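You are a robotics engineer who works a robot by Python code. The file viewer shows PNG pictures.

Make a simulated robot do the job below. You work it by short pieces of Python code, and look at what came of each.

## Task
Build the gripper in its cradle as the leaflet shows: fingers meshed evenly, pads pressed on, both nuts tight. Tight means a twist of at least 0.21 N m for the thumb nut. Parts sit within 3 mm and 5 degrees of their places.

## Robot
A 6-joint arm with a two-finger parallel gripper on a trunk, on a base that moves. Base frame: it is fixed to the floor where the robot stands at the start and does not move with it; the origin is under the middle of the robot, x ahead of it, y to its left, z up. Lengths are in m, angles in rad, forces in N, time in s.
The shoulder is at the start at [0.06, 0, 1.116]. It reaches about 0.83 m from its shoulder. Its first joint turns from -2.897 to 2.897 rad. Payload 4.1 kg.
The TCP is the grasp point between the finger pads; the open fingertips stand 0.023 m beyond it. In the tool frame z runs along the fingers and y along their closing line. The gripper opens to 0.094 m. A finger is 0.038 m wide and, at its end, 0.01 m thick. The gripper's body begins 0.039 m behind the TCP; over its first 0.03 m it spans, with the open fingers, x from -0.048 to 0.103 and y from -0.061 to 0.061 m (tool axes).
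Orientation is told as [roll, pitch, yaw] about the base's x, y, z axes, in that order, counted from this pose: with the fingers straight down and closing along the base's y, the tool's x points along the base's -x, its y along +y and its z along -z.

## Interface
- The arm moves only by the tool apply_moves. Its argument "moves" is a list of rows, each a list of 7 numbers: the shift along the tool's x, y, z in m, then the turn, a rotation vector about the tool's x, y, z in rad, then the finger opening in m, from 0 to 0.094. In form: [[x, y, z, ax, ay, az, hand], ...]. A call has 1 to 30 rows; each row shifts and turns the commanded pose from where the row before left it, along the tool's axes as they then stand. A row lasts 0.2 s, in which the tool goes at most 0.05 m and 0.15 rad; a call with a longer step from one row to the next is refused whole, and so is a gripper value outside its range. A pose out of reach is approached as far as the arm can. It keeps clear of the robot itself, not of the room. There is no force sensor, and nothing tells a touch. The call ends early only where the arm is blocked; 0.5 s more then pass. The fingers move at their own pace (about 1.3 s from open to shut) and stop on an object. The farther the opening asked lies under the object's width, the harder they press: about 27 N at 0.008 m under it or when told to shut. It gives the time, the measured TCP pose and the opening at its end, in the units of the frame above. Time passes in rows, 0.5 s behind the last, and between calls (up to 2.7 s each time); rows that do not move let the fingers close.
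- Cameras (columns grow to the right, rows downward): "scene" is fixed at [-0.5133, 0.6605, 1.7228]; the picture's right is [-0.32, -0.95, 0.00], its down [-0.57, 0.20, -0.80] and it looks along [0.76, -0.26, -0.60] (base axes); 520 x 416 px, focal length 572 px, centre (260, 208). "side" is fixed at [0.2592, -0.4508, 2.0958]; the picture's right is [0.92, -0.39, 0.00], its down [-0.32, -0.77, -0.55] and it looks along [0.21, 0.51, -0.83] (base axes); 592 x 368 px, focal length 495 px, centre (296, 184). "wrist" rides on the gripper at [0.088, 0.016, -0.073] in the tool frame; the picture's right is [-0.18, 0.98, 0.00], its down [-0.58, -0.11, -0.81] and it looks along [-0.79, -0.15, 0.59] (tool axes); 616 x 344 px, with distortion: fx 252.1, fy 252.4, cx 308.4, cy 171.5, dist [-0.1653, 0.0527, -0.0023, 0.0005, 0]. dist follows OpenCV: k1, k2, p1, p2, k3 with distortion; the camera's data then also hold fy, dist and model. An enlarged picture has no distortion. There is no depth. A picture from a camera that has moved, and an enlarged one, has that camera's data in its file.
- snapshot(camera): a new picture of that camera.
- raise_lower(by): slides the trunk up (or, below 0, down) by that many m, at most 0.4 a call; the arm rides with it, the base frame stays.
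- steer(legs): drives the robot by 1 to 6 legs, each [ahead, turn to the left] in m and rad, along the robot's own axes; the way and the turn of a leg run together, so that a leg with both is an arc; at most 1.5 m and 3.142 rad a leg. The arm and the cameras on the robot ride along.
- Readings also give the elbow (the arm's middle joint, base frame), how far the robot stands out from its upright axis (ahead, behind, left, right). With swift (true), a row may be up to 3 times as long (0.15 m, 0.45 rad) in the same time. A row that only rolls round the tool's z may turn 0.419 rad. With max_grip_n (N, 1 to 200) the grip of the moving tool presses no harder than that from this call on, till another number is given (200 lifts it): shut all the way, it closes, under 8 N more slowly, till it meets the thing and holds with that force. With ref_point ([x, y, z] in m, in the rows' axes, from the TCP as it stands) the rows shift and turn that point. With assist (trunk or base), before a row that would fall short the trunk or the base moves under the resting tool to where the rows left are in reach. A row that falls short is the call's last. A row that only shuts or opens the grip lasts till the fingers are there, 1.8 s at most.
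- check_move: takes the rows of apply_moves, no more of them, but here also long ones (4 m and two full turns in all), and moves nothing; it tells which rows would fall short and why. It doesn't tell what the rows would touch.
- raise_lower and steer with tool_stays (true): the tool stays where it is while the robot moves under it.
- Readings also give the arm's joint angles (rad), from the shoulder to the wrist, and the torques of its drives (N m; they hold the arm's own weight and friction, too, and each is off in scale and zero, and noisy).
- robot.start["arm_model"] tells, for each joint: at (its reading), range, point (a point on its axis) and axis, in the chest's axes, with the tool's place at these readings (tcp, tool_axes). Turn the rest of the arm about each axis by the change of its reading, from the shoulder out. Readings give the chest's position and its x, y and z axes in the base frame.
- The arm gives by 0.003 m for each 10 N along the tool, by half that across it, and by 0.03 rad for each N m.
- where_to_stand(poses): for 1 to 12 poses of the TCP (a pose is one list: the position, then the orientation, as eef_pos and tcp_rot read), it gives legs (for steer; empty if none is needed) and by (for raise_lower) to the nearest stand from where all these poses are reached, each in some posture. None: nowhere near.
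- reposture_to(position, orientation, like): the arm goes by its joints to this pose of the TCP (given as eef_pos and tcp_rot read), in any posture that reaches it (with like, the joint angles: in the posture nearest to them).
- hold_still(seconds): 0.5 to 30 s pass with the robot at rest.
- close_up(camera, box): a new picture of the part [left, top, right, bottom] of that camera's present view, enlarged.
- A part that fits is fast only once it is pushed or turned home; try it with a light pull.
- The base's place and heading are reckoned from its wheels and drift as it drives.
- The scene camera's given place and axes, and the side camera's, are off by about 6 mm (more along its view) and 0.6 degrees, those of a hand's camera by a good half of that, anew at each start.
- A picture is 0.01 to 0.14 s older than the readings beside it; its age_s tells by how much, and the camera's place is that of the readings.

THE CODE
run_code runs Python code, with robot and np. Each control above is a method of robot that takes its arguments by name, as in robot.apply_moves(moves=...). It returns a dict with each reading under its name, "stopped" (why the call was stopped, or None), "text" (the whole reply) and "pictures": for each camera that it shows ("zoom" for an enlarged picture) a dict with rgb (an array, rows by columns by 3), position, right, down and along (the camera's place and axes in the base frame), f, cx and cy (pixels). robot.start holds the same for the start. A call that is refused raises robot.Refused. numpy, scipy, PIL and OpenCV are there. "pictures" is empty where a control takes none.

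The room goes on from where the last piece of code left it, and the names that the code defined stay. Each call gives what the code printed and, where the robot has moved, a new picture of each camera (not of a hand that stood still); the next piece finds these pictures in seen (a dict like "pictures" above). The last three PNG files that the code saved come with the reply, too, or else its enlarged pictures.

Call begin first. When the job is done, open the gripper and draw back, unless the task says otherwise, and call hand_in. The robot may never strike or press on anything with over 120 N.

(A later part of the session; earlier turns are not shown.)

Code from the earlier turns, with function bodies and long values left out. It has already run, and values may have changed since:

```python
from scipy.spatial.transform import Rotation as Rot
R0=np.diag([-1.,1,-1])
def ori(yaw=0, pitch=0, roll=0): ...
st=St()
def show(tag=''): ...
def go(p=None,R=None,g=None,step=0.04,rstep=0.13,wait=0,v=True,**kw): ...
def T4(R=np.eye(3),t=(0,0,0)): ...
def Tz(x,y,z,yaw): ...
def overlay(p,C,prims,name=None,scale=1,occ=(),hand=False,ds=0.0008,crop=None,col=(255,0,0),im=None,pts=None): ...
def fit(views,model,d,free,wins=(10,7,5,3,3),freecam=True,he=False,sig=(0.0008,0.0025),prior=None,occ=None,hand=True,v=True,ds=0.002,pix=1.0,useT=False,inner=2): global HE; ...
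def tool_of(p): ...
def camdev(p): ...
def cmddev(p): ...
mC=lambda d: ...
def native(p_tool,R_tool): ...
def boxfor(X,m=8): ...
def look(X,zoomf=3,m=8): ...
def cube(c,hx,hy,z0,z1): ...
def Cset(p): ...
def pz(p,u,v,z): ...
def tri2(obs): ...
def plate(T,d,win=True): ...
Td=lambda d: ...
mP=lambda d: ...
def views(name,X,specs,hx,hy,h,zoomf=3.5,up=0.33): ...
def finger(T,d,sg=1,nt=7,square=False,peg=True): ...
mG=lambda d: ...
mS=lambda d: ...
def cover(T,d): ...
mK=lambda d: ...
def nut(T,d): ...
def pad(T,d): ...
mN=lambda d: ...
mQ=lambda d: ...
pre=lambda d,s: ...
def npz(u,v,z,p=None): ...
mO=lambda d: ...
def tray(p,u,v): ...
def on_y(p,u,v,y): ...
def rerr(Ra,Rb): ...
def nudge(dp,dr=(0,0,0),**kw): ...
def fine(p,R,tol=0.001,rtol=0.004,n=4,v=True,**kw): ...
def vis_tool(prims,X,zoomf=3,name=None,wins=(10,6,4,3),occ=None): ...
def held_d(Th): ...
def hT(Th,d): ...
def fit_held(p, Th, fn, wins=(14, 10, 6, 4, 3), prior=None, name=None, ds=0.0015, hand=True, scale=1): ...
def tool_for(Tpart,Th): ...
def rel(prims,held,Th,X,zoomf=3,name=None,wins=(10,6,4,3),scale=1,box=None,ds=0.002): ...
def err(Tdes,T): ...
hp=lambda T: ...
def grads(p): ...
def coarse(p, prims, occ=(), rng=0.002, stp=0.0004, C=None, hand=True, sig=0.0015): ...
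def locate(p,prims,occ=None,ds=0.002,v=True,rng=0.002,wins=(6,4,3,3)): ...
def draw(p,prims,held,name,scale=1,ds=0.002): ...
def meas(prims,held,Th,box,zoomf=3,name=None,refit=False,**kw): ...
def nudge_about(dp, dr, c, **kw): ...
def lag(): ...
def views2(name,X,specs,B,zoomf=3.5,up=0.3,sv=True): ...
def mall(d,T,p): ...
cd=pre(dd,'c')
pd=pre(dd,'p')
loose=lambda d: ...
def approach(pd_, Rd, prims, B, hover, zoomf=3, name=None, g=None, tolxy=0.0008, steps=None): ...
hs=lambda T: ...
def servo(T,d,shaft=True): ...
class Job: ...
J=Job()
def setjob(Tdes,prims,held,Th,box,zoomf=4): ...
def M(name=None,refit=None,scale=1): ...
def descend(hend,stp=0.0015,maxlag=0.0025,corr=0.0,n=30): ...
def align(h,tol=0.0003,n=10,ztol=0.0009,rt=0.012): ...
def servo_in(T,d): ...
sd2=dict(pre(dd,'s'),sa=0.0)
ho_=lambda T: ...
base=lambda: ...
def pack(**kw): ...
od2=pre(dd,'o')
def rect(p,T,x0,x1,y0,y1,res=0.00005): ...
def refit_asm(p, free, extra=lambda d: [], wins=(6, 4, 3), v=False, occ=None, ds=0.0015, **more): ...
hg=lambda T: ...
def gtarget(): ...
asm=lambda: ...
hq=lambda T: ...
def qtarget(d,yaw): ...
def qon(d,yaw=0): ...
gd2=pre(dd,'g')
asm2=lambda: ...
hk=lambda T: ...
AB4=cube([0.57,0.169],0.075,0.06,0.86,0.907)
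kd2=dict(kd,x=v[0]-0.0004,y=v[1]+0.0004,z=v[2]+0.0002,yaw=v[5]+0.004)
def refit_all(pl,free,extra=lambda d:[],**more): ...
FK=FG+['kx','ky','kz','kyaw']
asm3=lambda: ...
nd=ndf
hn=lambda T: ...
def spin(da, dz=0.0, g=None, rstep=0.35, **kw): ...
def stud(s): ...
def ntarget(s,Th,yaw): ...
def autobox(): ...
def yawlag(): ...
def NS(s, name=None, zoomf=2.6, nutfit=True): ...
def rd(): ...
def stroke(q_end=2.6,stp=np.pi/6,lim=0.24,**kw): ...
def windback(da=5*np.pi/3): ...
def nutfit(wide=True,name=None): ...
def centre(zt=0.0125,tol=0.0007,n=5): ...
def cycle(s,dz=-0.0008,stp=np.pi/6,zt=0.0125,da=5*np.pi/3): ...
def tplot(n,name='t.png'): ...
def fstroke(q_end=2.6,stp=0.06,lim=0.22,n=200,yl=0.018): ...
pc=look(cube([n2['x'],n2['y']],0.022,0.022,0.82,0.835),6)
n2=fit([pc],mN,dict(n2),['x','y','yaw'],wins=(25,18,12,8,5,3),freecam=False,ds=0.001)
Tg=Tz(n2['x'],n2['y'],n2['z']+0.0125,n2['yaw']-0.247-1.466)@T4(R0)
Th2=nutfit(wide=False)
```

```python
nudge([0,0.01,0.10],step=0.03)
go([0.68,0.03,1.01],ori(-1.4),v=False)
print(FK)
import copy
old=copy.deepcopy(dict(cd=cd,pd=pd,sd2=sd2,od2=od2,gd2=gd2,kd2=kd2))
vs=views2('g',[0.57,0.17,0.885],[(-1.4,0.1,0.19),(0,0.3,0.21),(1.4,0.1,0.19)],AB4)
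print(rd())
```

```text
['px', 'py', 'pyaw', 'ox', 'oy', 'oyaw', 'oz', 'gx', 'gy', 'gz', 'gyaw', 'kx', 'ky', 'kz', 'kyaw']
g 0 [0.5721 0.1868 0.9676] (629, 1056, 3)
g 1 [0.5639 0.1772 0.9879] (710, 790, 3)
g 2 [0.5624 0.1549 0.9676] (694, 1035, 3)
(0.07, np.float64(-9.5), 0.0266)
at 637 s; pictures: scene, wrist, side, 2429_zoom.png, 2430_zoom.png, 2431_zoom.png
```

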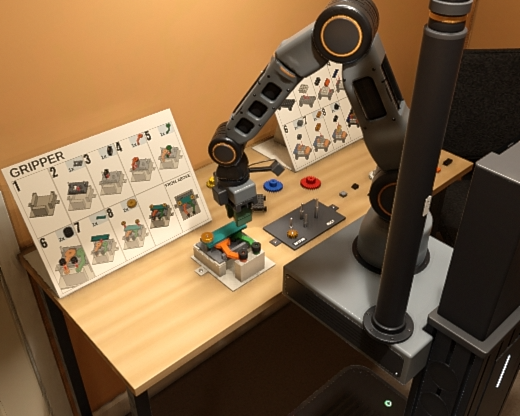

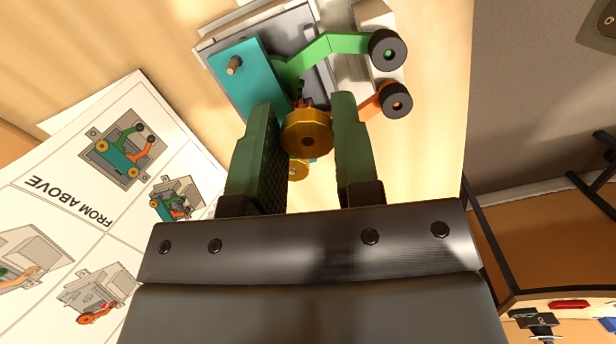

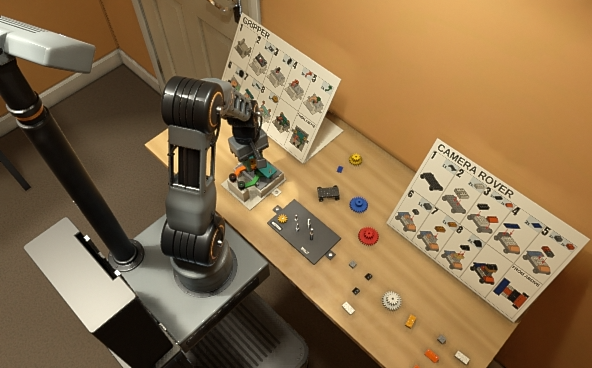

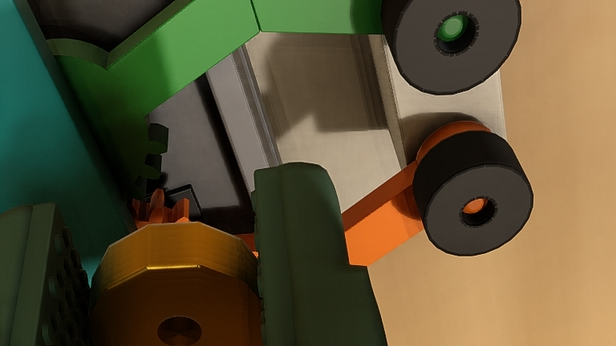

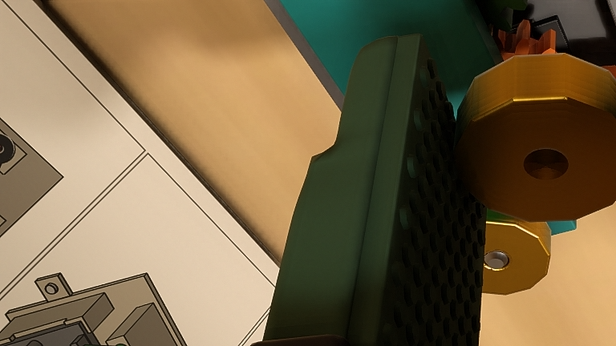

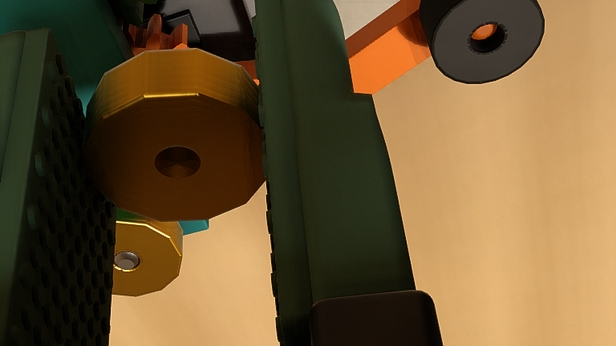

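```python
n1=dict(nd); n1.update(x=stud(1)[0,3],y=stud(1)[1,3],z=stud(1)[2,3],yaw=0.674+2.24)
print('before',stud(1)[:3,3],stud(-1)[:3,3])
for it in range(2):
    dd,mm=refit_all(vs,FK+['nx','ny','nz','nyaw'],extra=lambda d:mN(pre(d,'n')),n=n1,occ=lambda q: hn(tool_of(q)@Th2))
    n1=pre(dd,'n')
print('after',stud(1)[:3,3],stud(-1)[:3,3]); print('nut1',n1, (np.linalg.inv(Td(pd))@Td(n1))[:3,3]*1e3)
for i,q in enumerate(vs): overlay(q,q['C'],mm(dd),'o%d.png'%i,occ=hn(tool_of(q)@Th2),ds=0.0015)
```

```text
before [0.6006 0.217  0.9057] [0.6005 0.123  0.9057]
plate in cradle [ 0.02 -0.1  -8.69] orange on plate [-5.34 20.32 20.53 26.36]
green [ -5.46 -20.16  20.65   0.     0.    -2.4 ] cover [ 6.52 -0.01 29.62  0.    0.    0.22]
plate in cradle [ 0.03 -0.11 -8.77] orange on plate [-5.34 20.32 20.54 26.39]
green [ -5.46 -20.17  20.66   0.     0.    -2.4 ] cover [ 6.52 -0.01 29.64  0.    0.    0.12]
after [0.6015 0.2162 0.9057] [0.6006 0.1223 0.9057]
nut1 {'x': np.float64(0.6015169607708524), 'y': np.float64(0.21622616541299852), 'z': np.float64(0.9055667651530314), 'yaw': np.float64(2.9082395828111025), 'R': np.float64(0.013938872056755803), 't': np.float64(0.009036353981049282), 'hr': 0.0035} [ 7.5502 46.9917 42.0971]
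at 637 s; pictures: o0.png, o1.png, o2.png
```

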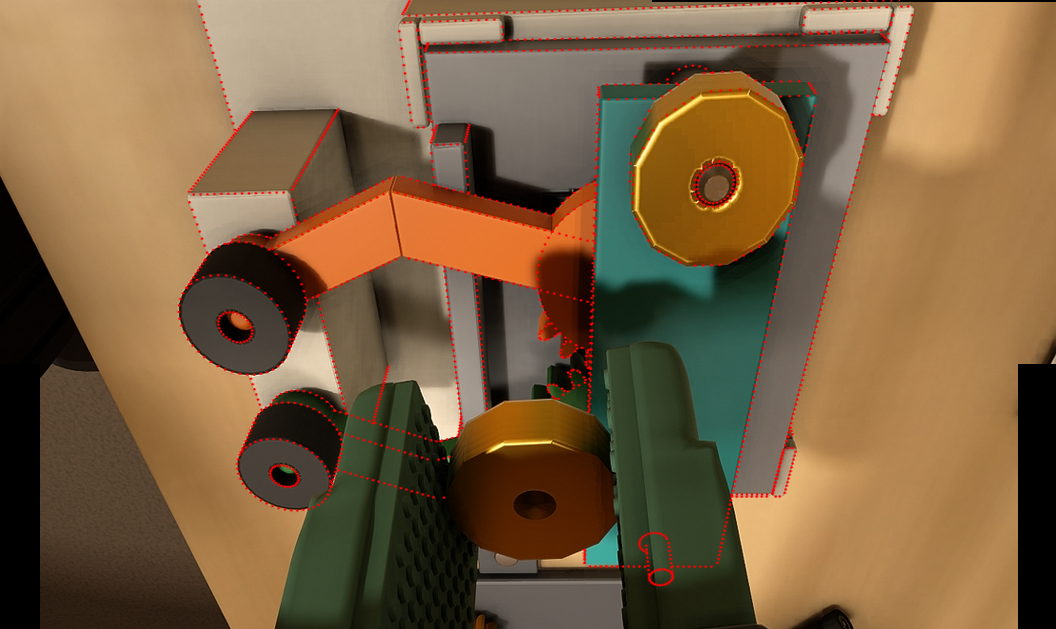

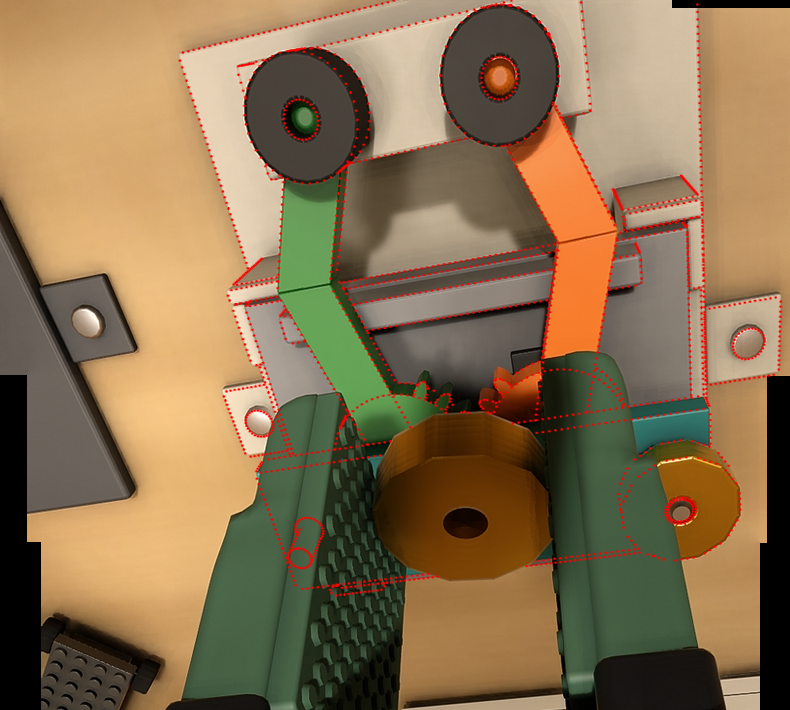

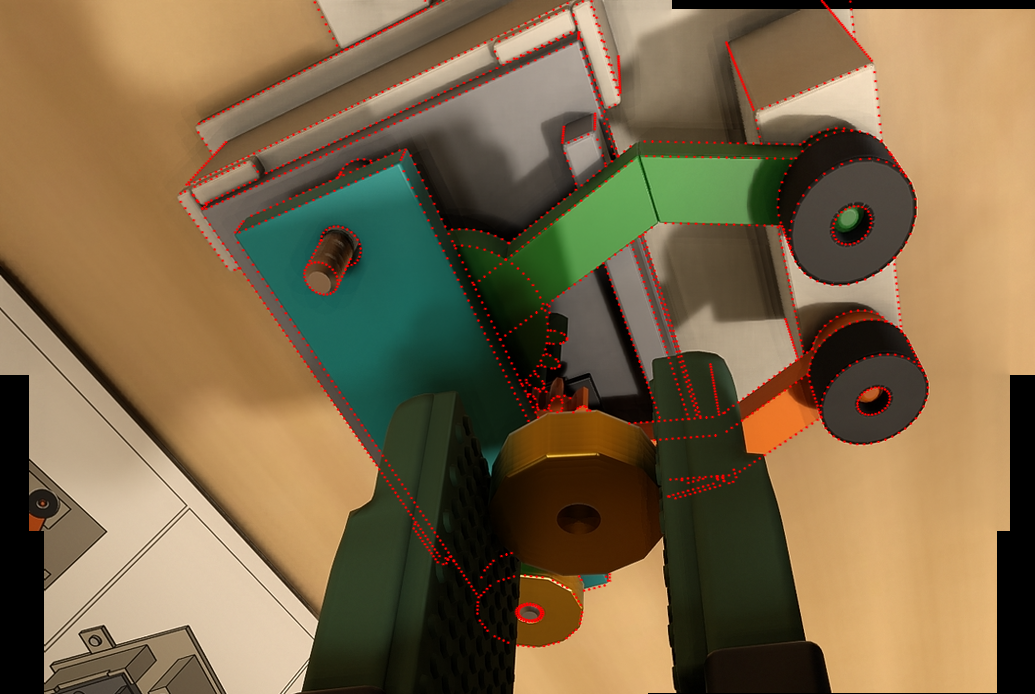

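```python
go([0.595,0.125,0.975],ori(1.4),v=False)
spin(3.03-1.4,rstep=0.4)
Tn=ntarget(-1,Th2,3.03); p,R=tool_for(Tn,Th2); print(p,Rot.from_matrix(R@R0.T).as_euler('xyz'))
fine(p+[0,0,0.028],R,step=0.01); show()
J.Th=Th2; Th2=nutfit(wide=False)
setjob(Tn,asm3()+mN(n1),hn,Th2,autobox(),3); M('a.png')
```

```text
[0.6012 0.122  0.9179] [-0.0074  0.002   3.03  ]
fine 3 left [ 0.3   0.31 -0.83] [3.7 2.6 1.8] cmd-off [-0.6  1.6  3. ]
 t 641.4 pos [0.6009 0.1217 0.9467] ypr [ 3.0282  0.005  -0.004 ] err mm [ 0.26 -1.87 -2.16] mrad [-3.7  3.8 -7.3] w 0.0266 
    q [-0.346  0.387  0.     2.206  0.003  0.541 -2.688] tau [  0.41 -13.26   0.42  -4.35  -0.12   0.12   0.1 ] chest z 1.1175
match [(142, 0.51)]
hx=-0.03(0.06) hy=-0.08(0.13) hz=-0.05(0.14) ha=-0.33(2.71) hb=0.15(3.16) hc=-2.96(12.73)
in hand [-0.7312 -0.1372 12.2481] ypr [ 1.7081 -0.0069 -0.0033]
togo [  1.35   0.06 -27.57] mrad [3. 5. 4.] lag [-0.8 -1.6 -3.4] inl 803/986 dev [-0.17  0.1   0.3 ] tau -13.26 -4.35 w 0.0266
at 641 s; pictures: scene, wrist, side, a.png
```

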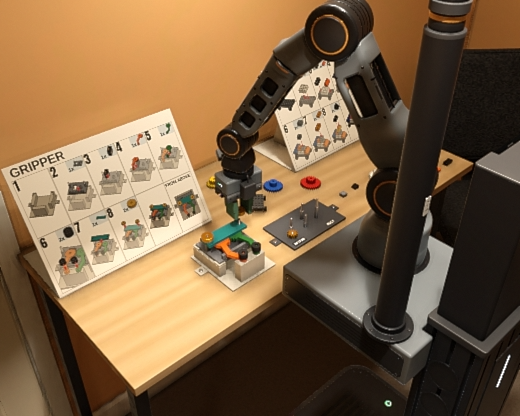

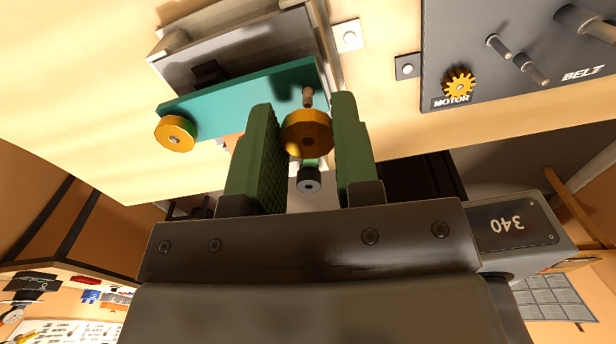

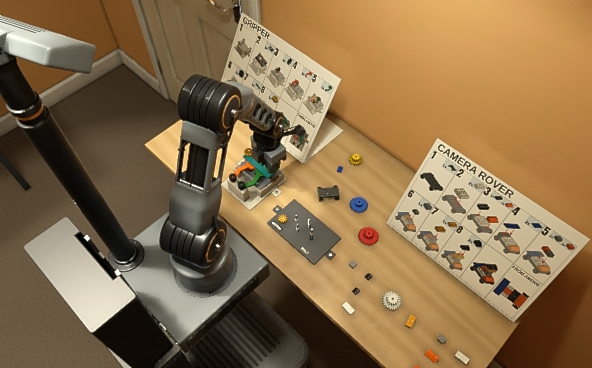

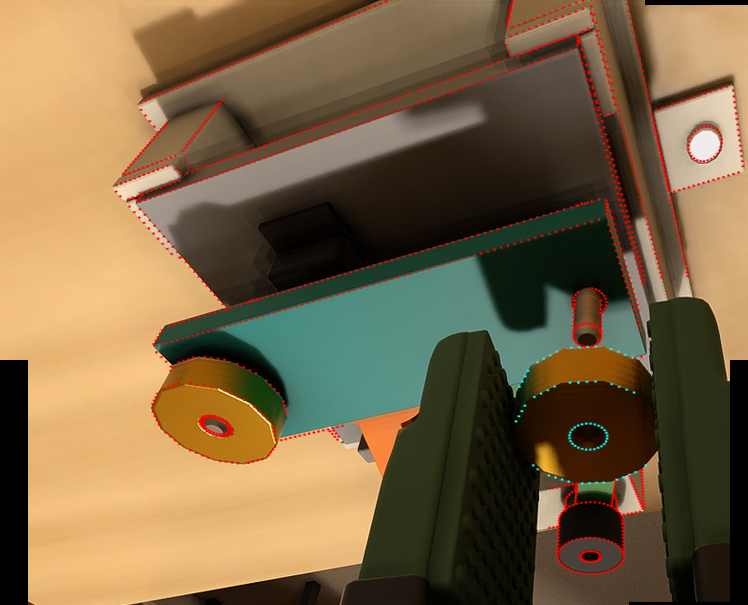

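```python
J.box=[200,20,400,200]; J.zoomf=3.4
print(align(0.0165,tol=0.0004,ztol=0.0012,n=10))
M('a.png')
```

```text
togo [ -0.45   0.16 -16.63] mrad [-0.  7.  4.] lag [-0.3 -1.8 -3.2] inl 462/544 dev [0.49 0.96 0.41] tau -12.93 -4.4 w 0.0266
togo [  1.22   0.01 -15.97] mrad [-0.  7.  4.] lag [-1.6 -1.8 -3.8] inl 458/537 dev [ 0.14 -0.27  0.8 ] tau -12.49 -5.09 w 0.0266
togo [ -0.33   0.65 -16.66] mrad [-0.  6.  4.] lag [-0.6 -2.5 -3.3] inl 453/545 dev [ 0.15 -0.39  0.33] tau -12.63 -4.89 w 0.0266
togo [ -0.74   0.11 -16.41] mrad [-0.  6.  4.] lag [-0.1 -2.2 -3.5] inl 445/545 dev [ 0.37 -0.29  0.37] tau -13.58 -4.72 w 0.0266
togo [ -0.76   0.18 -16.44] mrad [-0.  6.  4.] lag [ 0.2 -2.5 -3.9] inl 459/545 dev [ 0.29 -0.33  0.4 ] tau -13.22 -4.78 w 0.0266
togo [  0.01  -0.65 -16.2 ] mrad [0. 7. 4.] lag [-0.5 -1.5 -3.9] inl 445/539 dev [ 0.42 -0.28  0.51] tau -12.98 -4.76 w 0.0266
togo [ -0.02  -0.76 -16.07] mrad [0. 7. 4.] lag [-0.9 -1.6 -4.2] inl 468/538 dev [ 0.45 -0.28  0.49] tau -12.87 -4.76 w 0.0266
togo [ -0.02  -0.73 -16.04] mrad [0. 7. 4.] lag [-0.4 -1.3 -4.2] inl 456/539 dev [ 0.41 -0.29  0.55] tau -12.93 -4.65 w 0.0266
togo [ -0.05  -0.78 -16.89] mrad [0. 6. 4.] lag [-0.3 -1.  -3.6] inl 458/539 dev [-0.45  0.25  0.1 ] tau -13.29 -4.53 w 0.0266
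togo [ -0.07  -0.83 -16.92] mrad [0. 6. 4.] lag [-0.3 -0.8 -3.5] inl 455/539 dev [-0.47  0.2   0.13] tau -12.99 -4.68 w 0.0266
False
togo [ -0.07  -0.83 -16.91] mrad [1. 6. 4.] lag [-0.3 -0.8 -3.5] inl 458/539 dev [-0.47  0.21  0.12] tau -12.99 -4.68 w 0.0266
at 646 s; pictures: scene, wrist, side, a.png
```

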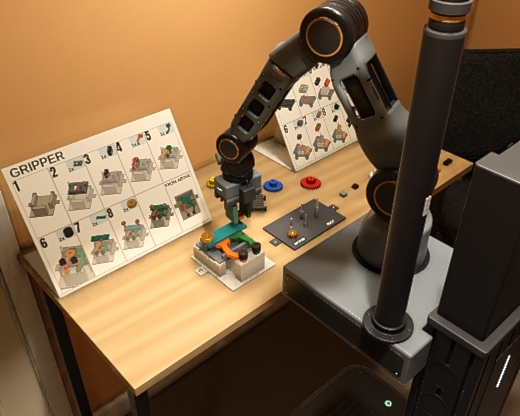

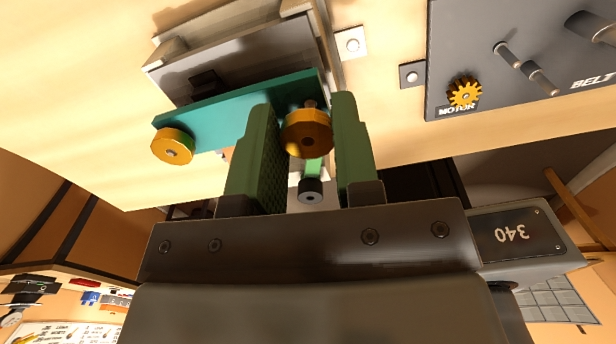

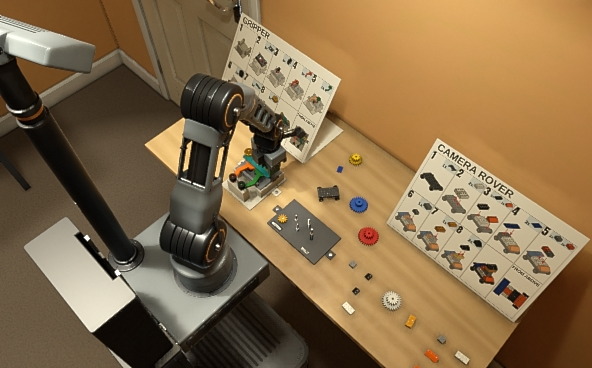

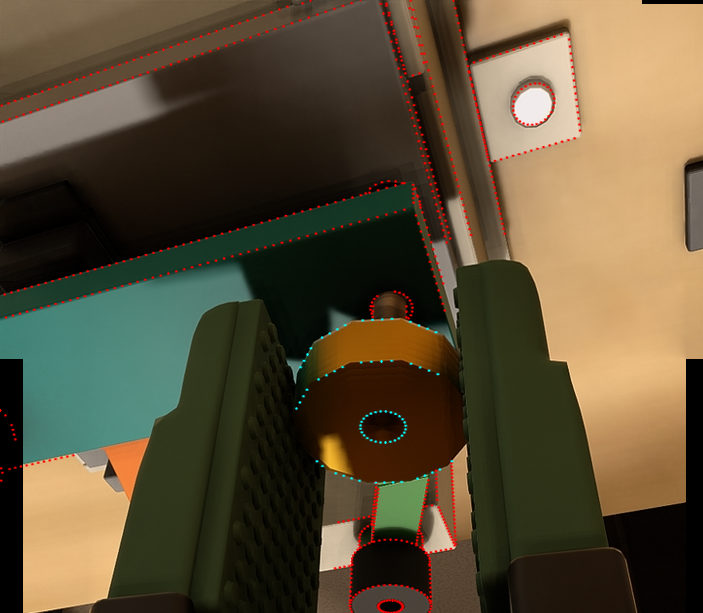

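```python
for k in range(3):
    nudge([0,-0.0004,0]); M()
    if abs(J.e[1])<0.0005: break
print(descend(0.0035,stp=0.0015,maxlag=0.002,corr=0.3))
M('a.png')
```

```text
togo [ -0.05  -0.81 -16.88] mrad [0. 7. 4.] lag [-0.3 -0.4 -3.6] inl 460/539 dev [-0.5   0.18  0.14] tau -13.15 -4.62 w 0.0266
togo [  0.63  -0.16 -16.62] mrad [0. 7. 4.] lag [-1.  -0.6 -3.8] inl 458/541 dev [-0.09  0.2   0.2 ] tau -13.72 -4.57 w 0.0266
togo [ -0.24   0.56 -15.3 ] mrad [-1.  7.  5.] lag [-0.3 -1.3 -3.7] inl 445/528 dev [ 0.36 -0.2   0.51] tau -13.1 -4.97 w 0.0266
togo [ -0.15   0.44 -14.07] mrad [-0.  6.  4.] lag [-0.3 -1.4 -3.4] inl 439/524 dev [-0.44 -0.66  0.94] tau -13.0 -4.76 w 0.0266
togo [ -0.2    0.41 -12.88] mrad [-1.  7.  4.] lag [-0.2 -1.5 -3.1] inl 432/519 dev [-0.15  0.48  0.24] tau -12.97 -4.27 w 0.0266
togo [  0.04   0.6  -10.98] mrad [-1.  6.  4.] lag [-0.4 -1.8 -3.5] inl 420/506 dev [ 0.13 -0.21 -0.25] tau -12.96 -4.55 w 0.0266
togo [ 0.02  0.41 -9.14] mrad [-1.  6.  4.] lag [-0.4 -1.8 -3.8] inl 408/490 dev [0.14 0.37 0.37] tau -12.95 -4.26 w 0.0266
togo [ 0.37  0.66 -8.92] mrad [-1.  7.  4.] lag [-0.8 -2.1 -2.5] inl 399/490 dev [0.06 0.34 0.38] tau -13.03 -3.41 w 0.0266
togo [ 0.2   0.44 -6.67] mrad [-0.  6.  4.] lag [-0.7 -2.1 -3.3] inl 406/491 dev [ 0.54 -0.12  0.35] tau -13.07 -4.41 w 0.0266
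togo [ 0.06  0.36 -6.53] mrad [1. 5. 4.] lag [-0.6 -2.2 -1.9] inl 387/493 dev [ 0.76 -0.02  0.17] tau -13.22 -4.19 w 0.0266
togo [-0.31  0.1  -4.45] mrad [0. 3. 5.] lag [-0.2 -2.  -2.5] inl 391/487 dev [-0.05  0.84 -0.14] tau -12.36 -4.42 w 0.0266
togo [-0.32  0.11 -4.43] mrad [-0.  4.  5.] lag [-0.1 -2.1 -1.3] inl 393/490 dev [ 0.01  0.77 -0.13] tau -10.52 -3.74 w 0.0266
resisted
False
togo [-0.3   0.11 -4.42] mrad [-1.  4.  5.] lag [-0.1 -2.1 -1.3] inl 392/489 dev [-0.01  0.77 -0.15] tau -10.52 -3.74 w 0.0266
at 652 s; pictures: scene, wrist, side, a.png
```

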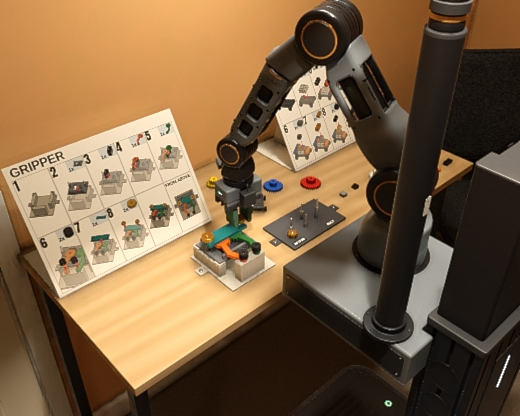

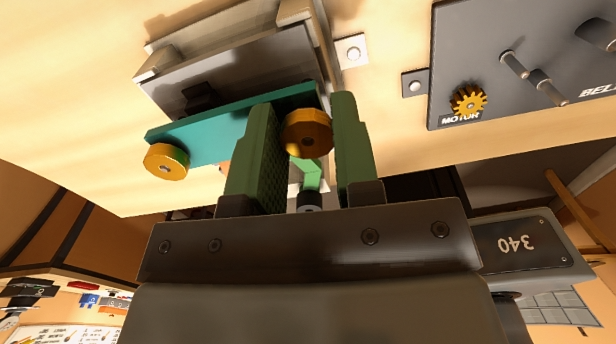

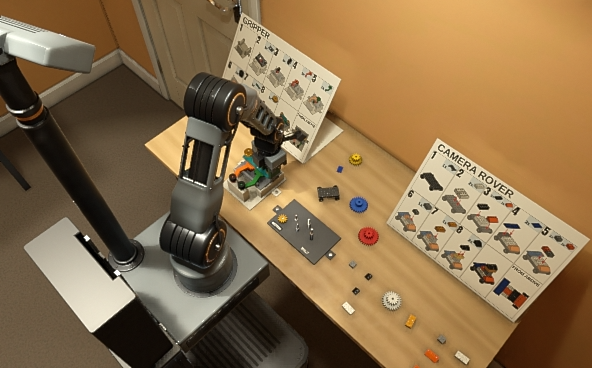

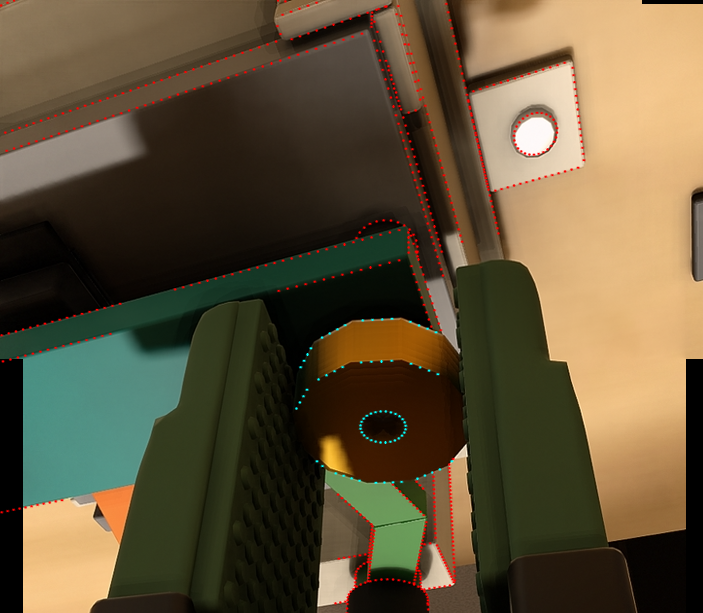

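```python
ok=stroke(lim=0.26)
J.Th=nutfit(name='h.png'); NS(-1,'n1.png')
```

```text
[(0.1, np.float64(-6.9), 0.0266), (0.08, np.float64(-7.3), 0.0266), (0.17, np.float64(-5.8), 0.0266), (0.08, np.float64(-4.2), 0.0266), (0.18, np.float64(-3.6), 0.0266), (0.08, np.float64(-2.0), 0.0266), (0.14, np.float64(-3.4), 0.0266), (0.12, np.float64(-4.8), 0.0266), (0.1, np.float64(-7.2), 0.0266), (0.14, np.float64(-4.6), 0.0266)]
match [(148, 0.5)]
hx=0.07(0.06) hy=0.18(0.14) hz=0.35(0.16) ha=0.39(2.81) hb=3.51(3.15) hc=-10.70(12.08)
in hand [-0.539  -0.0907 11.9001] ypr [ 1.6974 -0.0034 -0.0029]
q7 2.553 togo [-0.57 -0.36 -3.99] lag [-0.2 -0.9 -2.1] yawlag -4.6 vis -5.6 tau7 0.14 tau2 -11.46 w 0.0266
at 660 s; pictures: scene, wrist, side, h.png, n1.png
```

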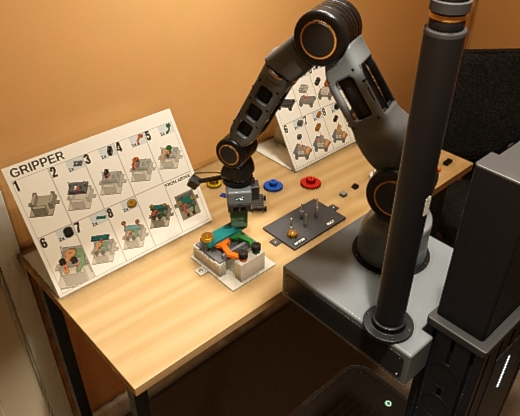

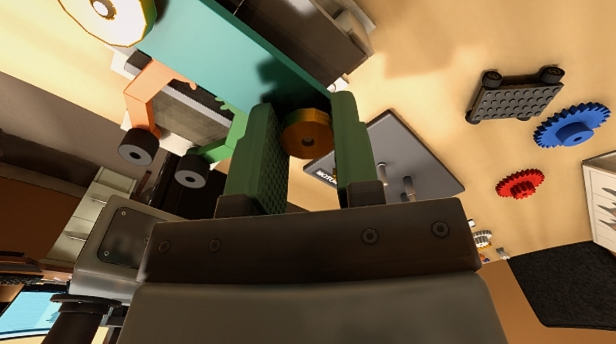

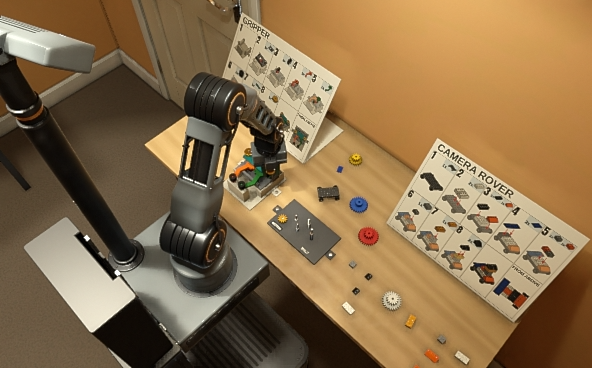

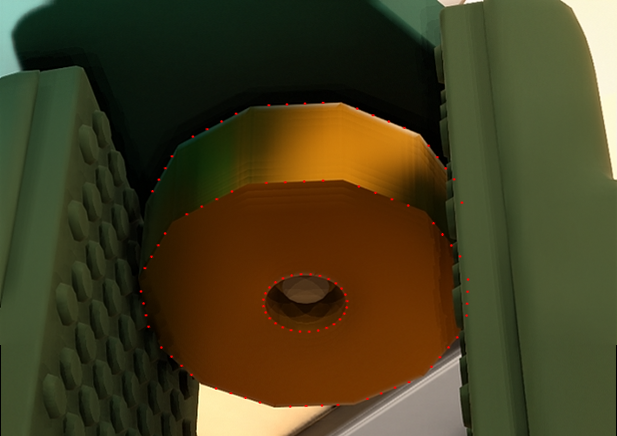

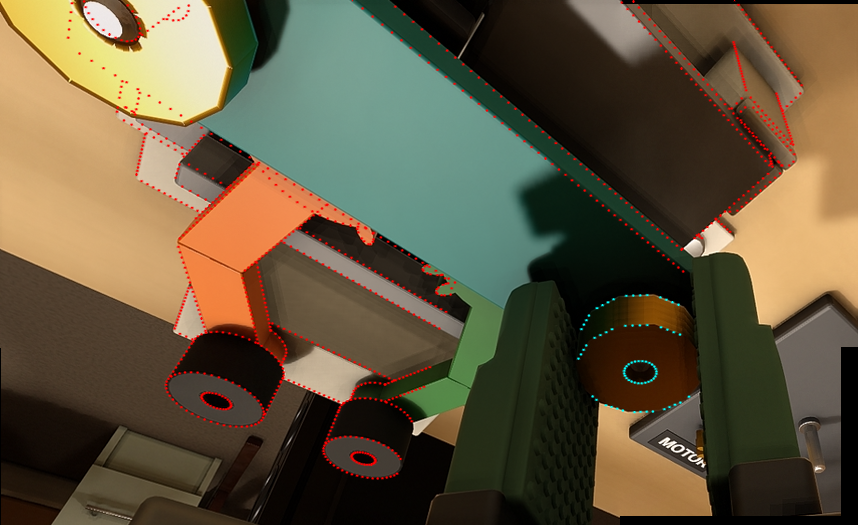

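```python
nudge([0,0,0.0015])
def cycle(s,dz=-0.0008,stp=np.pi/6,zt=0.0125,da=1.5*np.pi,run=True,lim=0.26):
    windback(da); J.Th=J.Th@Tz(0,0,0,-(da%(np.pi/6))); nudge([0,0,dz]); J.Th=nutfit(); centre(zt,tol=0.0006,n=6); NS(s)
    go(g=0.016,v=False); go(g=0.016,v=False,wait=2); print(rd())
    J.Th=nutfit(); NS(s)
    if not run: return
    ok=stroke(stp=stp,lim=lim)
    J.Th=nutfit(name='h.png'); NS(s,'n1.png')
    return ok
cycle(-1,dz=0,da=np.radians(285))
```

```text
match [(154, 0.26)]
hx=0.84(0.03) hy=1.25(0.12) hz=-0.45(0.13) ha=2.46(2.64) hb=0.74(2.87) hc=-2.63(10.07)
in hand [ 0.5833  0.9078 12.3441] ypr [ 1.433  -0.0033  0.0006]
match [(153, 0.24)]
hx=-1.18(0.03) hy=-0.76(0.13) hz=0.07(0.14) ha=1.04(2.62) hb=0.38(2.86) hc=2.39(10.25)
in hand [-0.0046 -0.3637 12.2735] ypr [ 1.4354 -0.003   0.0016]
q7 -2.423 togo [-0.66  0.3  -3.98] lag [-0.7 -1.4 -3.3] yawlag -7.5 vis -7.6 tau7 0.04 tau2 -13.51 w 0.0368
(0.09, np.float64(-7.5), 0.0249)
match [(134, 0.27)]
hx=0.30(0.04) hy=0.01(0.16) hz=-0.46(0.17) ha=-0.28(2.79) hb=0.16(3.11) hc=4.34(12.03)
in hand [-0.0316 -0.0607 12.7342] ypr [ 1.4397 -0.0028  0.0013]
q7 -2.423 togo [-0.61  0.37 -4.  ] lag [-0.7 -1.2 -2.8] yawlag -7.5 vis -7.5 tau7 0.09 tau2 -13.44 w 0.0249
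[(0.08, np.float64(-9.1), 0.0249), (0.05, np.float64(-9.6), 0.0249), (0.04, np.float64(-7.9), 0.0249), (0.2, np.float64(-7.4), 0.0249), (0.08, np.float64(-9.7), 0.0249), (0.08, np.float64(-8.2), 0.0249), (0.12, np.float64(-2.6), 0.0249), (0.06, np.float64(-4.0), 0.0249), (0.14, np.float64(-8.3), 0.0249)]
match [(139, 0.41)]
hx=-0.03(0.04) hy=-0.19(0.17) hz=-0.21(0.18) ha=1.42(2.83) hb=0.62(3.12) hc=3.95(12.19)
in hand [-0.2145 -0.1153 12.9461] ypr [ 1.4436 -0.0022  0.0027]
q7 2.281 togo [-0.46  0.07 -3.18] lag [-0.6 -0.7 -3.5] yawlag -8.3 vis -8.1 tau7 0.14 tau2 -13.63 w 0.0249
at 674 s; pictures: scene, wrist, side, h.png, n1.png
```

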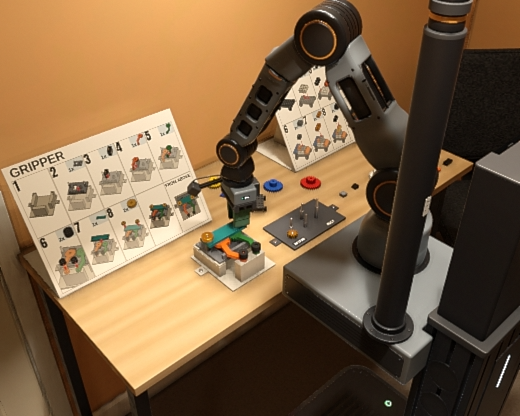

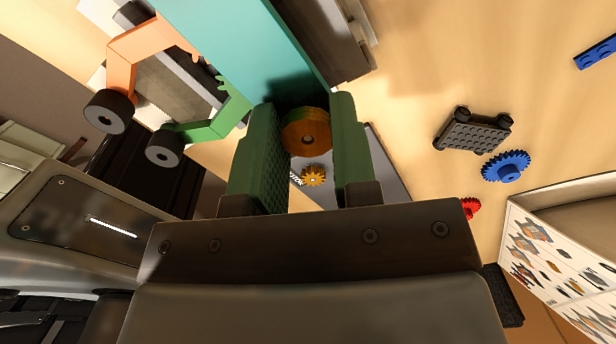

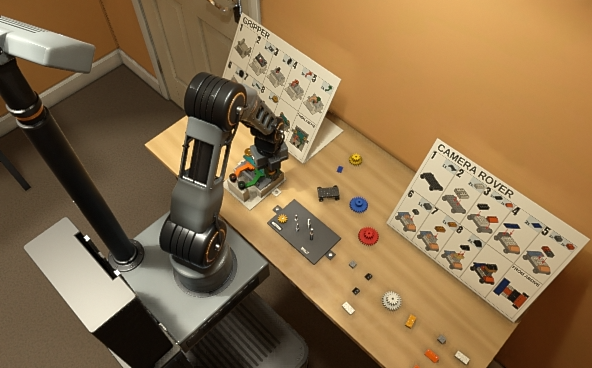

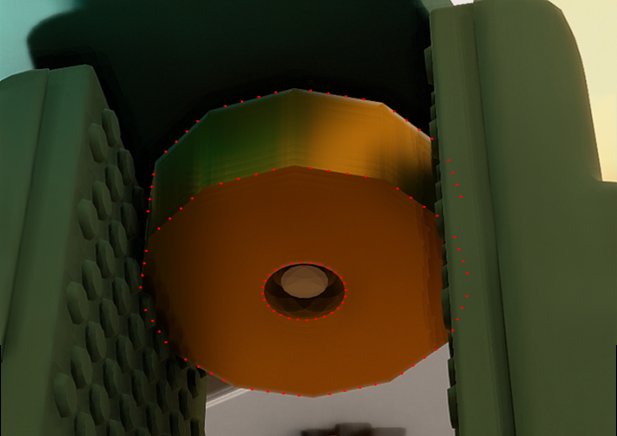

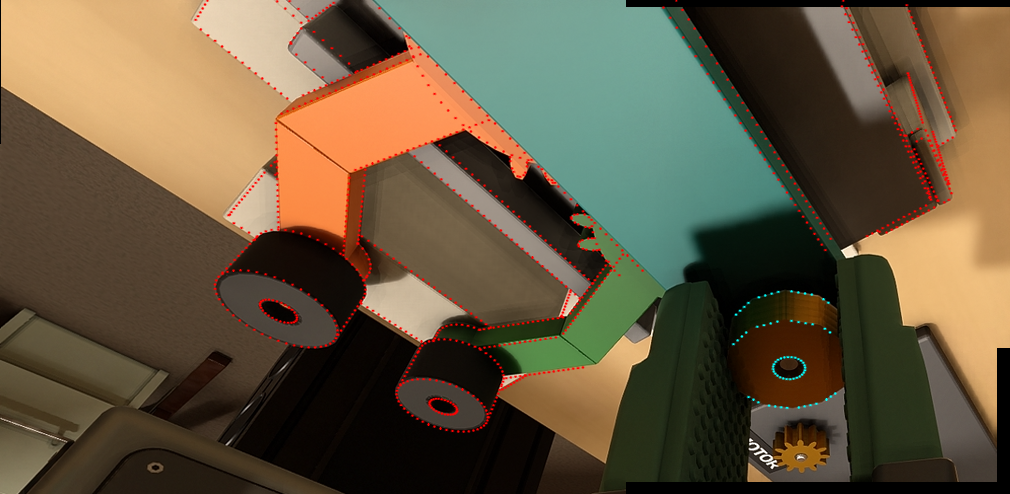

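```python
def stroke(q_end=2.6,stp=np.pi/6,lim=0.24,**kw):
    out=[]
    while st.r['joint angles'][6]+stp<q_end+0.05:
        spin(-stp,**kw); out.append(tuple(float(x) for x in rd()))
        if st.r['joint torques'][6]>lim or yawlag()>0.009 or yawlag()<-0.016: print('TORQUE',out); return False
    print(out); return True
for k in range(2):
    if not cycle(-1,da=1.5*np.pi+1e-9): break
```

```text
match [(153, 0.26)]
hx=-0.87(0.03) hy=-0.00(0.13) hz=1.48(0.14) ha=-3.11(2.68) hb=-2.80(2.91) hc=-16.67(10.44)
in hand [-0.1086 -0.9858 11.4657] ypr [ 1.427  -0.005  -0.0003]
match [(154, 0.25)]
hx=1.29(0.03) hy=-0.21(0.13) hz=-1.33(0.13) ha=-0.57(2.61) hb=-1.07(2.86) hc=1.20(9.97)
in hand [-0.4996  0.2673 12.7921] ypr [ 1.4282 -0.006  -0.0009]
q7 -2.423 togo [-0.87  0.52 -3.55] lag [-0.1 -1.9 -3.3] yawlag -7.5 vis -6.8 tau7 0.1 tau2 -13.46 w 0.0367
(0.07, np.float64(-7.5), 0.0249)
match [(132, 0.25)]
hx=-0.33(0.04) hy=-0.14(0.16) hz=0.03(0.18) ha=-0.79(2.78) hb=-0.25(3.07) hc=5.42(11.55)
in hand [-0.5879 -0.0839 12.7662] ypr [ 1.4336 -0.0063 -0.0017]
q7 -2.423 togo [-0.76  0.25 -3.23] lag [-0.3 -2.  -3.6] yawlag -7.5 vis -6.9 tau7 0.07 tau2 -12.97 w 0.0249
[(0.05, -7.2, 0.0249), (0.13, -10.6, 0.0249), (0.1, -9.9, 0.0249), (0.17, -10.4, 0.0249), (0.08, -6.8, 0.0249), (0.14, -9.1, 0.0249), (0.03, -5.6, 0.0249), (0.15, -6.9, 0.0249), (0.04, -4.4, 0.0249)]
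match [(137, 0.48)]
hx=-0.03(0.04) hy=-0.31(0.17) hz=-0.31(0.18) ha=3.23(2.88) hb=1.55(3.13) hc=4.08(12.27)
in hand [-0.8917 -0.1567 13.0799] ypr [ 1.4377 -0.0047  0.0015]
q7 2.292 togo [-0.38 -0.33 -2.97] lag [-0.5 -0.3 -3.6] yawlag -4.4 vis -8.7 tau7 0.04 tau2 -14.42 w 0.0249
match [(154, 0.24)]
hx=0.10(0.03) hy=1.37(0.12) hz=0.71(0.13) ha=-0.69(2.60) hb=-0.13(2.84) hc=-2.58(9.97)
in hand [ 0.4531  0.1228 12.3667] ypr [ 1.4351 -0.0049  0.0008]
q7 -2.424 togo [-0.65  0.36 -2.63] lag [-1.2 -1.5 -3.8] yawlag -5.6 vis -6.5 tau7 0.13 tau2 -12.87 w 0.0371
(0.11, np.float64(-5.6), 0.0253)
match [(133, 0.25)]
hx=-0.19(0.04) hy=-0.07(0.16) hz=0.07(0.17) ha=-0.71(2.77) hb=-0.22(3.08) hc=1.93(11.95)
in hand [ 0.4088 -0.0754 12.2975] ypr [ 1.437  -0.0051  0.0001]
q7 -2.423 togo [-0.6   0.15 -2.38] lag [-1.3 -1.5 -4.1] yawlag -5.6 vis -7.0 tau7 0.11 tau2 -13.16 w 0.0253
[(0.02, -4.2, 0.0253), (0.08, -6.6, 0.0253), (0.12, -8.0, 0.0253), (0.15, -11.3, 0.0253), (0.08, -8.7, 0.0253), (0.12, -9.2, 0.0253), (0.11, -5.6, 0.0253), (0.16, -8.0, 0.0253), (0.12, -11.4, 0.0253)]
match [(138, 0.43)]
hx=-0.01(0.04) hy=-0.18(0.17) hz=-0.21(0.18) ha=0.12(2.83) hb=1.17(3.14) hc=6.85(12.83)
in hand [ 0.2362 -0.1119 12.5052] ypr [ 1.4439 -0.0039  0.0002]
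q7 2.295 togo [-0.27 -0.56 -1.87] lag [-1.2 -1.1 -4.4] yawlag -11.4 vis -13.5 tau7 0.12 tau2 -14.08 w 0.0253
at 704 s; pictures: scene, wrist, side, h.png, n1.png
```

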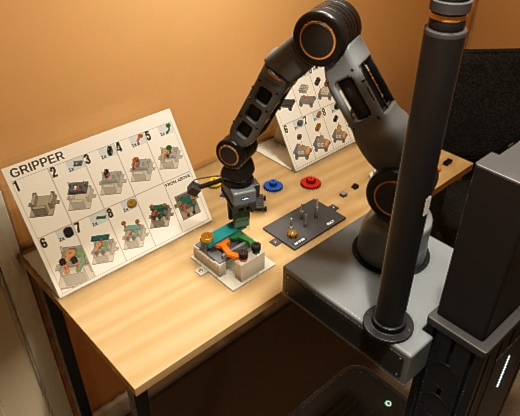

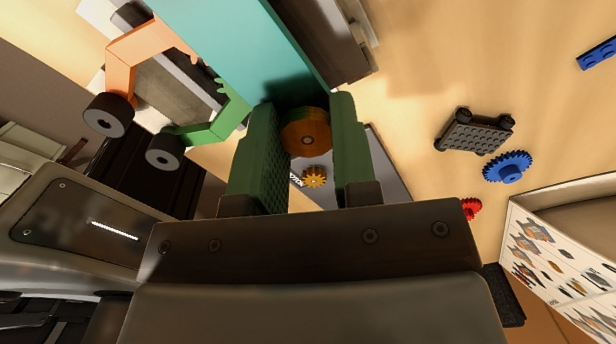

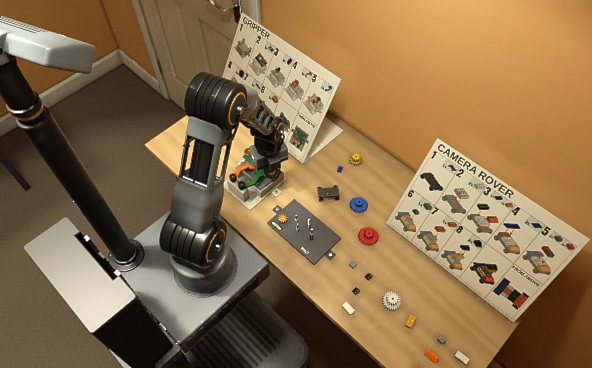

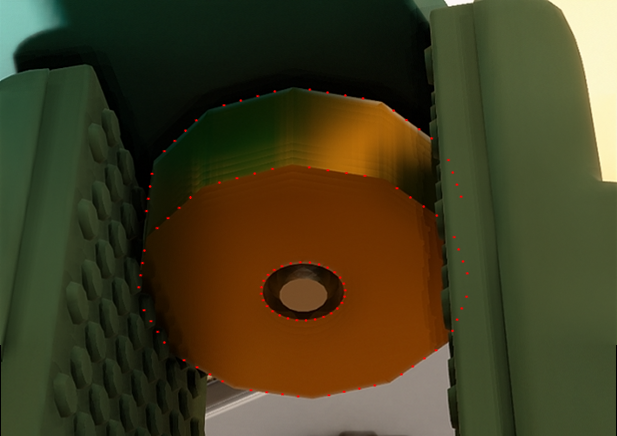

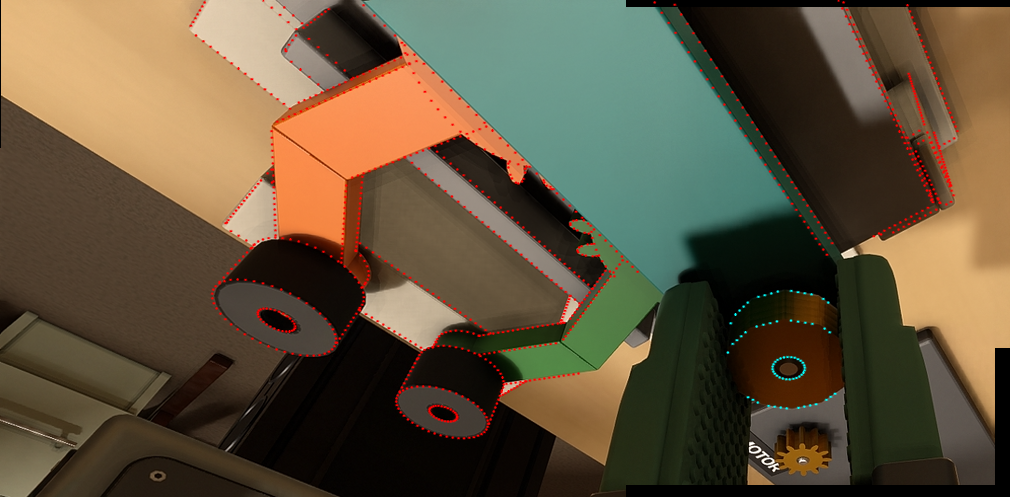

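```python
cycle(-1,da=1.5*np.pi+1e-9)
```

```text
match [(154, 0.26)]
hx=-0.04(0.03) hy=-1.06(0.13) hz=0.01(0.14) ha=1.91(2.62) hb=-0.99(2.85) hc=-13.19(10.16)
in hand [-0.812  -0.2856 12.4958] ypr [ 1.4307 -0.0049  0.0021]
match [(154, 0.23)]
hx=0.27(0.03) hy=1.04(0.13) hz=-0.12(0.13) ha=0.47(2.60) hb=-1.10(2.86) hc=1.08(9.98)
in hand [ 0.1822  0.1269 12.6166] ypr [ 1.4318 -0.006   0.0026]
q7 -2.428 togo [-0.59  0.11 -1.66] lag [-0.5 -1.8 -3.7] yawlag -8.5 vis -9.4 tau7 0.15 tau2 -13.82 w 0.037
(0.07, np.float64(-6.5), 0.0255)
match [(134, 0.28)]
hx=-0.22(0.04) hy=0.03(0.17) hz=0.05(0.18) ha=-0.46(2.78) hb=-0.05(3.14) hc=3.04(12.29)
in hand [ 0.2394 -0.0826 12.564 ] ypr [ 1.4348 -0.006   0.0021]
q7 -2.426 togo [-0.79 -0.4  -1.63] lag [-0.4 -1.4 -3.8] yawlag -6.5 vis -5.6 tau7 0.07 tau2 -13.54 w 0.0255
[(0.12, -7.1, 0.0255), (0.07, -9.6, 0.0255), (0.17, -11.0, 0.0255), (0.02, -12.4, 0.0255), (0.12, -8.8, 0.0255), (0.02, -9.2, 0.0255), (0.07, -4.6, 0.0255), (0.11, -6.0, 0.0255), (0.09, -7.4, 0.0255)]
match [(137, 0.48)]
hx=-0.01(0.04) hy=-0.03(0.16) hz=-0.09(0.17) ha=-2.60(2.88) hb=0.13(3.17) hc=7.86(12.76)
in hand [ 0.2098 -0.0944 12.6549] ypr [ 1.4427 -0.0059 -0.0005]
q7 2.299 togo [-0.12 -0.52 -1.76] lag [-0.7 -1.5 -3.6] yawlag -7.4 vis -8.9 tau7 0.09 tau2 -14.36 w 0.0255
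at 719 s; pictures: scene, wrist, side, h.png, n1.png
```

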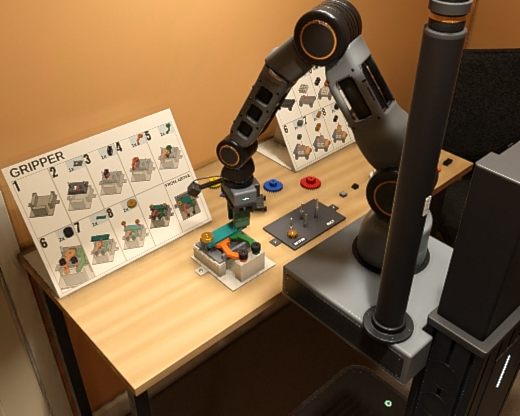

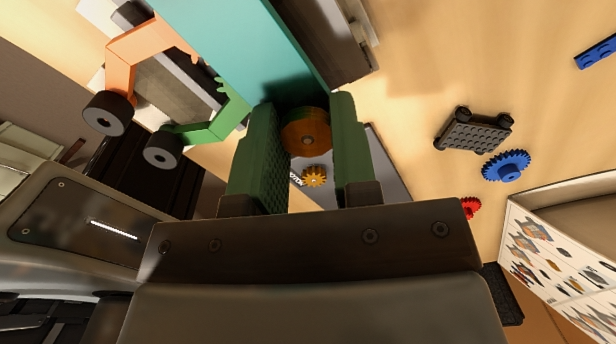

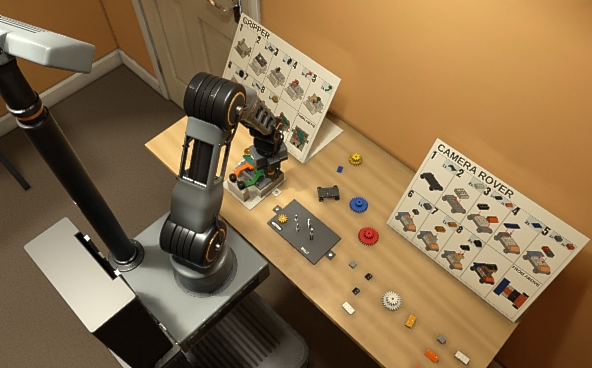

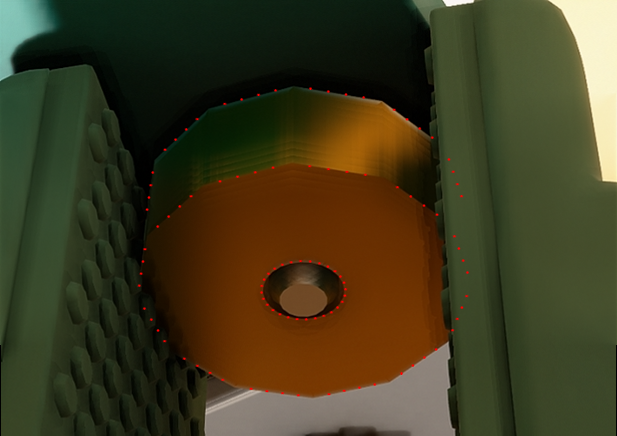

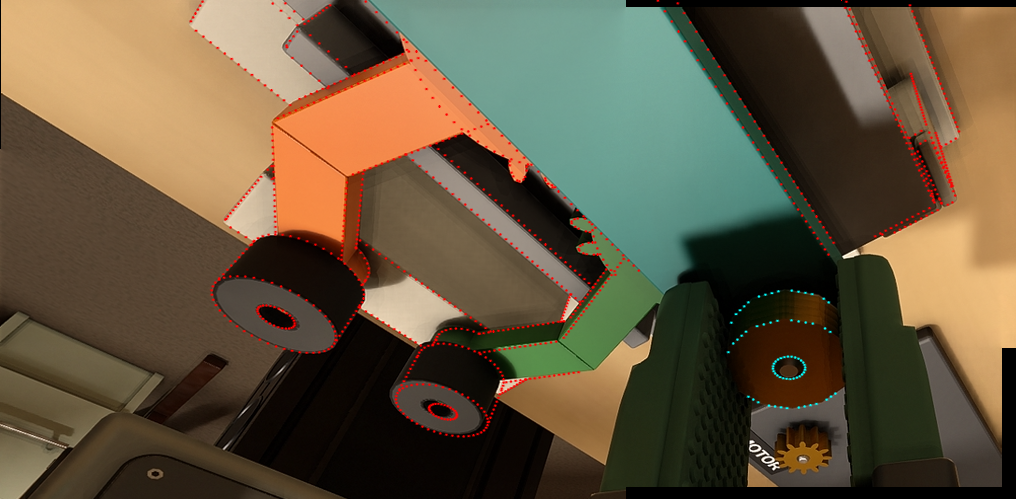

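```python
windback(1.5*np.pi-0.02); nudge([0,0,-0.0008]); J.Th=nutfit(); centre(0.0125,tol=0.0006,n=6); NS(-1,'n1.png')
```

```text
match [(154, 0.24)]
hx=1.23(0.03) hy=-0.53(0.13) hz=-0.09(0.14) ha=-1.24(2.62) hb=-0.20(2.86) hc=12.59(10.07)
in hand [-0.4736  1.0607 12.7409] ypr [ 1.4553 -0.0061 -0.0018]
match [(154, 0.24)]
hx=-0.55(0.03) hy=1.09(0.12) hz=1.08(0.13) ha=-0.99(2.60) hb=-0.20(2.85) hc=1.39(9.91)
in hand [ 0.6778  0.6296 11.6674] ypr [ 1.4566 -0.0063 -0.0028]
match [(154, 0.25)]
hx=-0.15(0.03) hy=-0.89(0.13) hz=-0.97(0.13) ha=0.16(2.61) hb=-0.22(2.85) hc=0.46(9.93)
in hand [-0.1968  0.3855 12.636 ] ypr [ 1.4571 -0.0065 -0.0027]
q7 -2.396 togo [-0.25  0.23 -0.69] lag [ 0.  -0.3 -4.3] yawlag -6.6 vis -7.8 tau7 0.06 tau2 -13.88 w 0.0372
at 726 s; pictures: scene, wrist, side, n1.png
```

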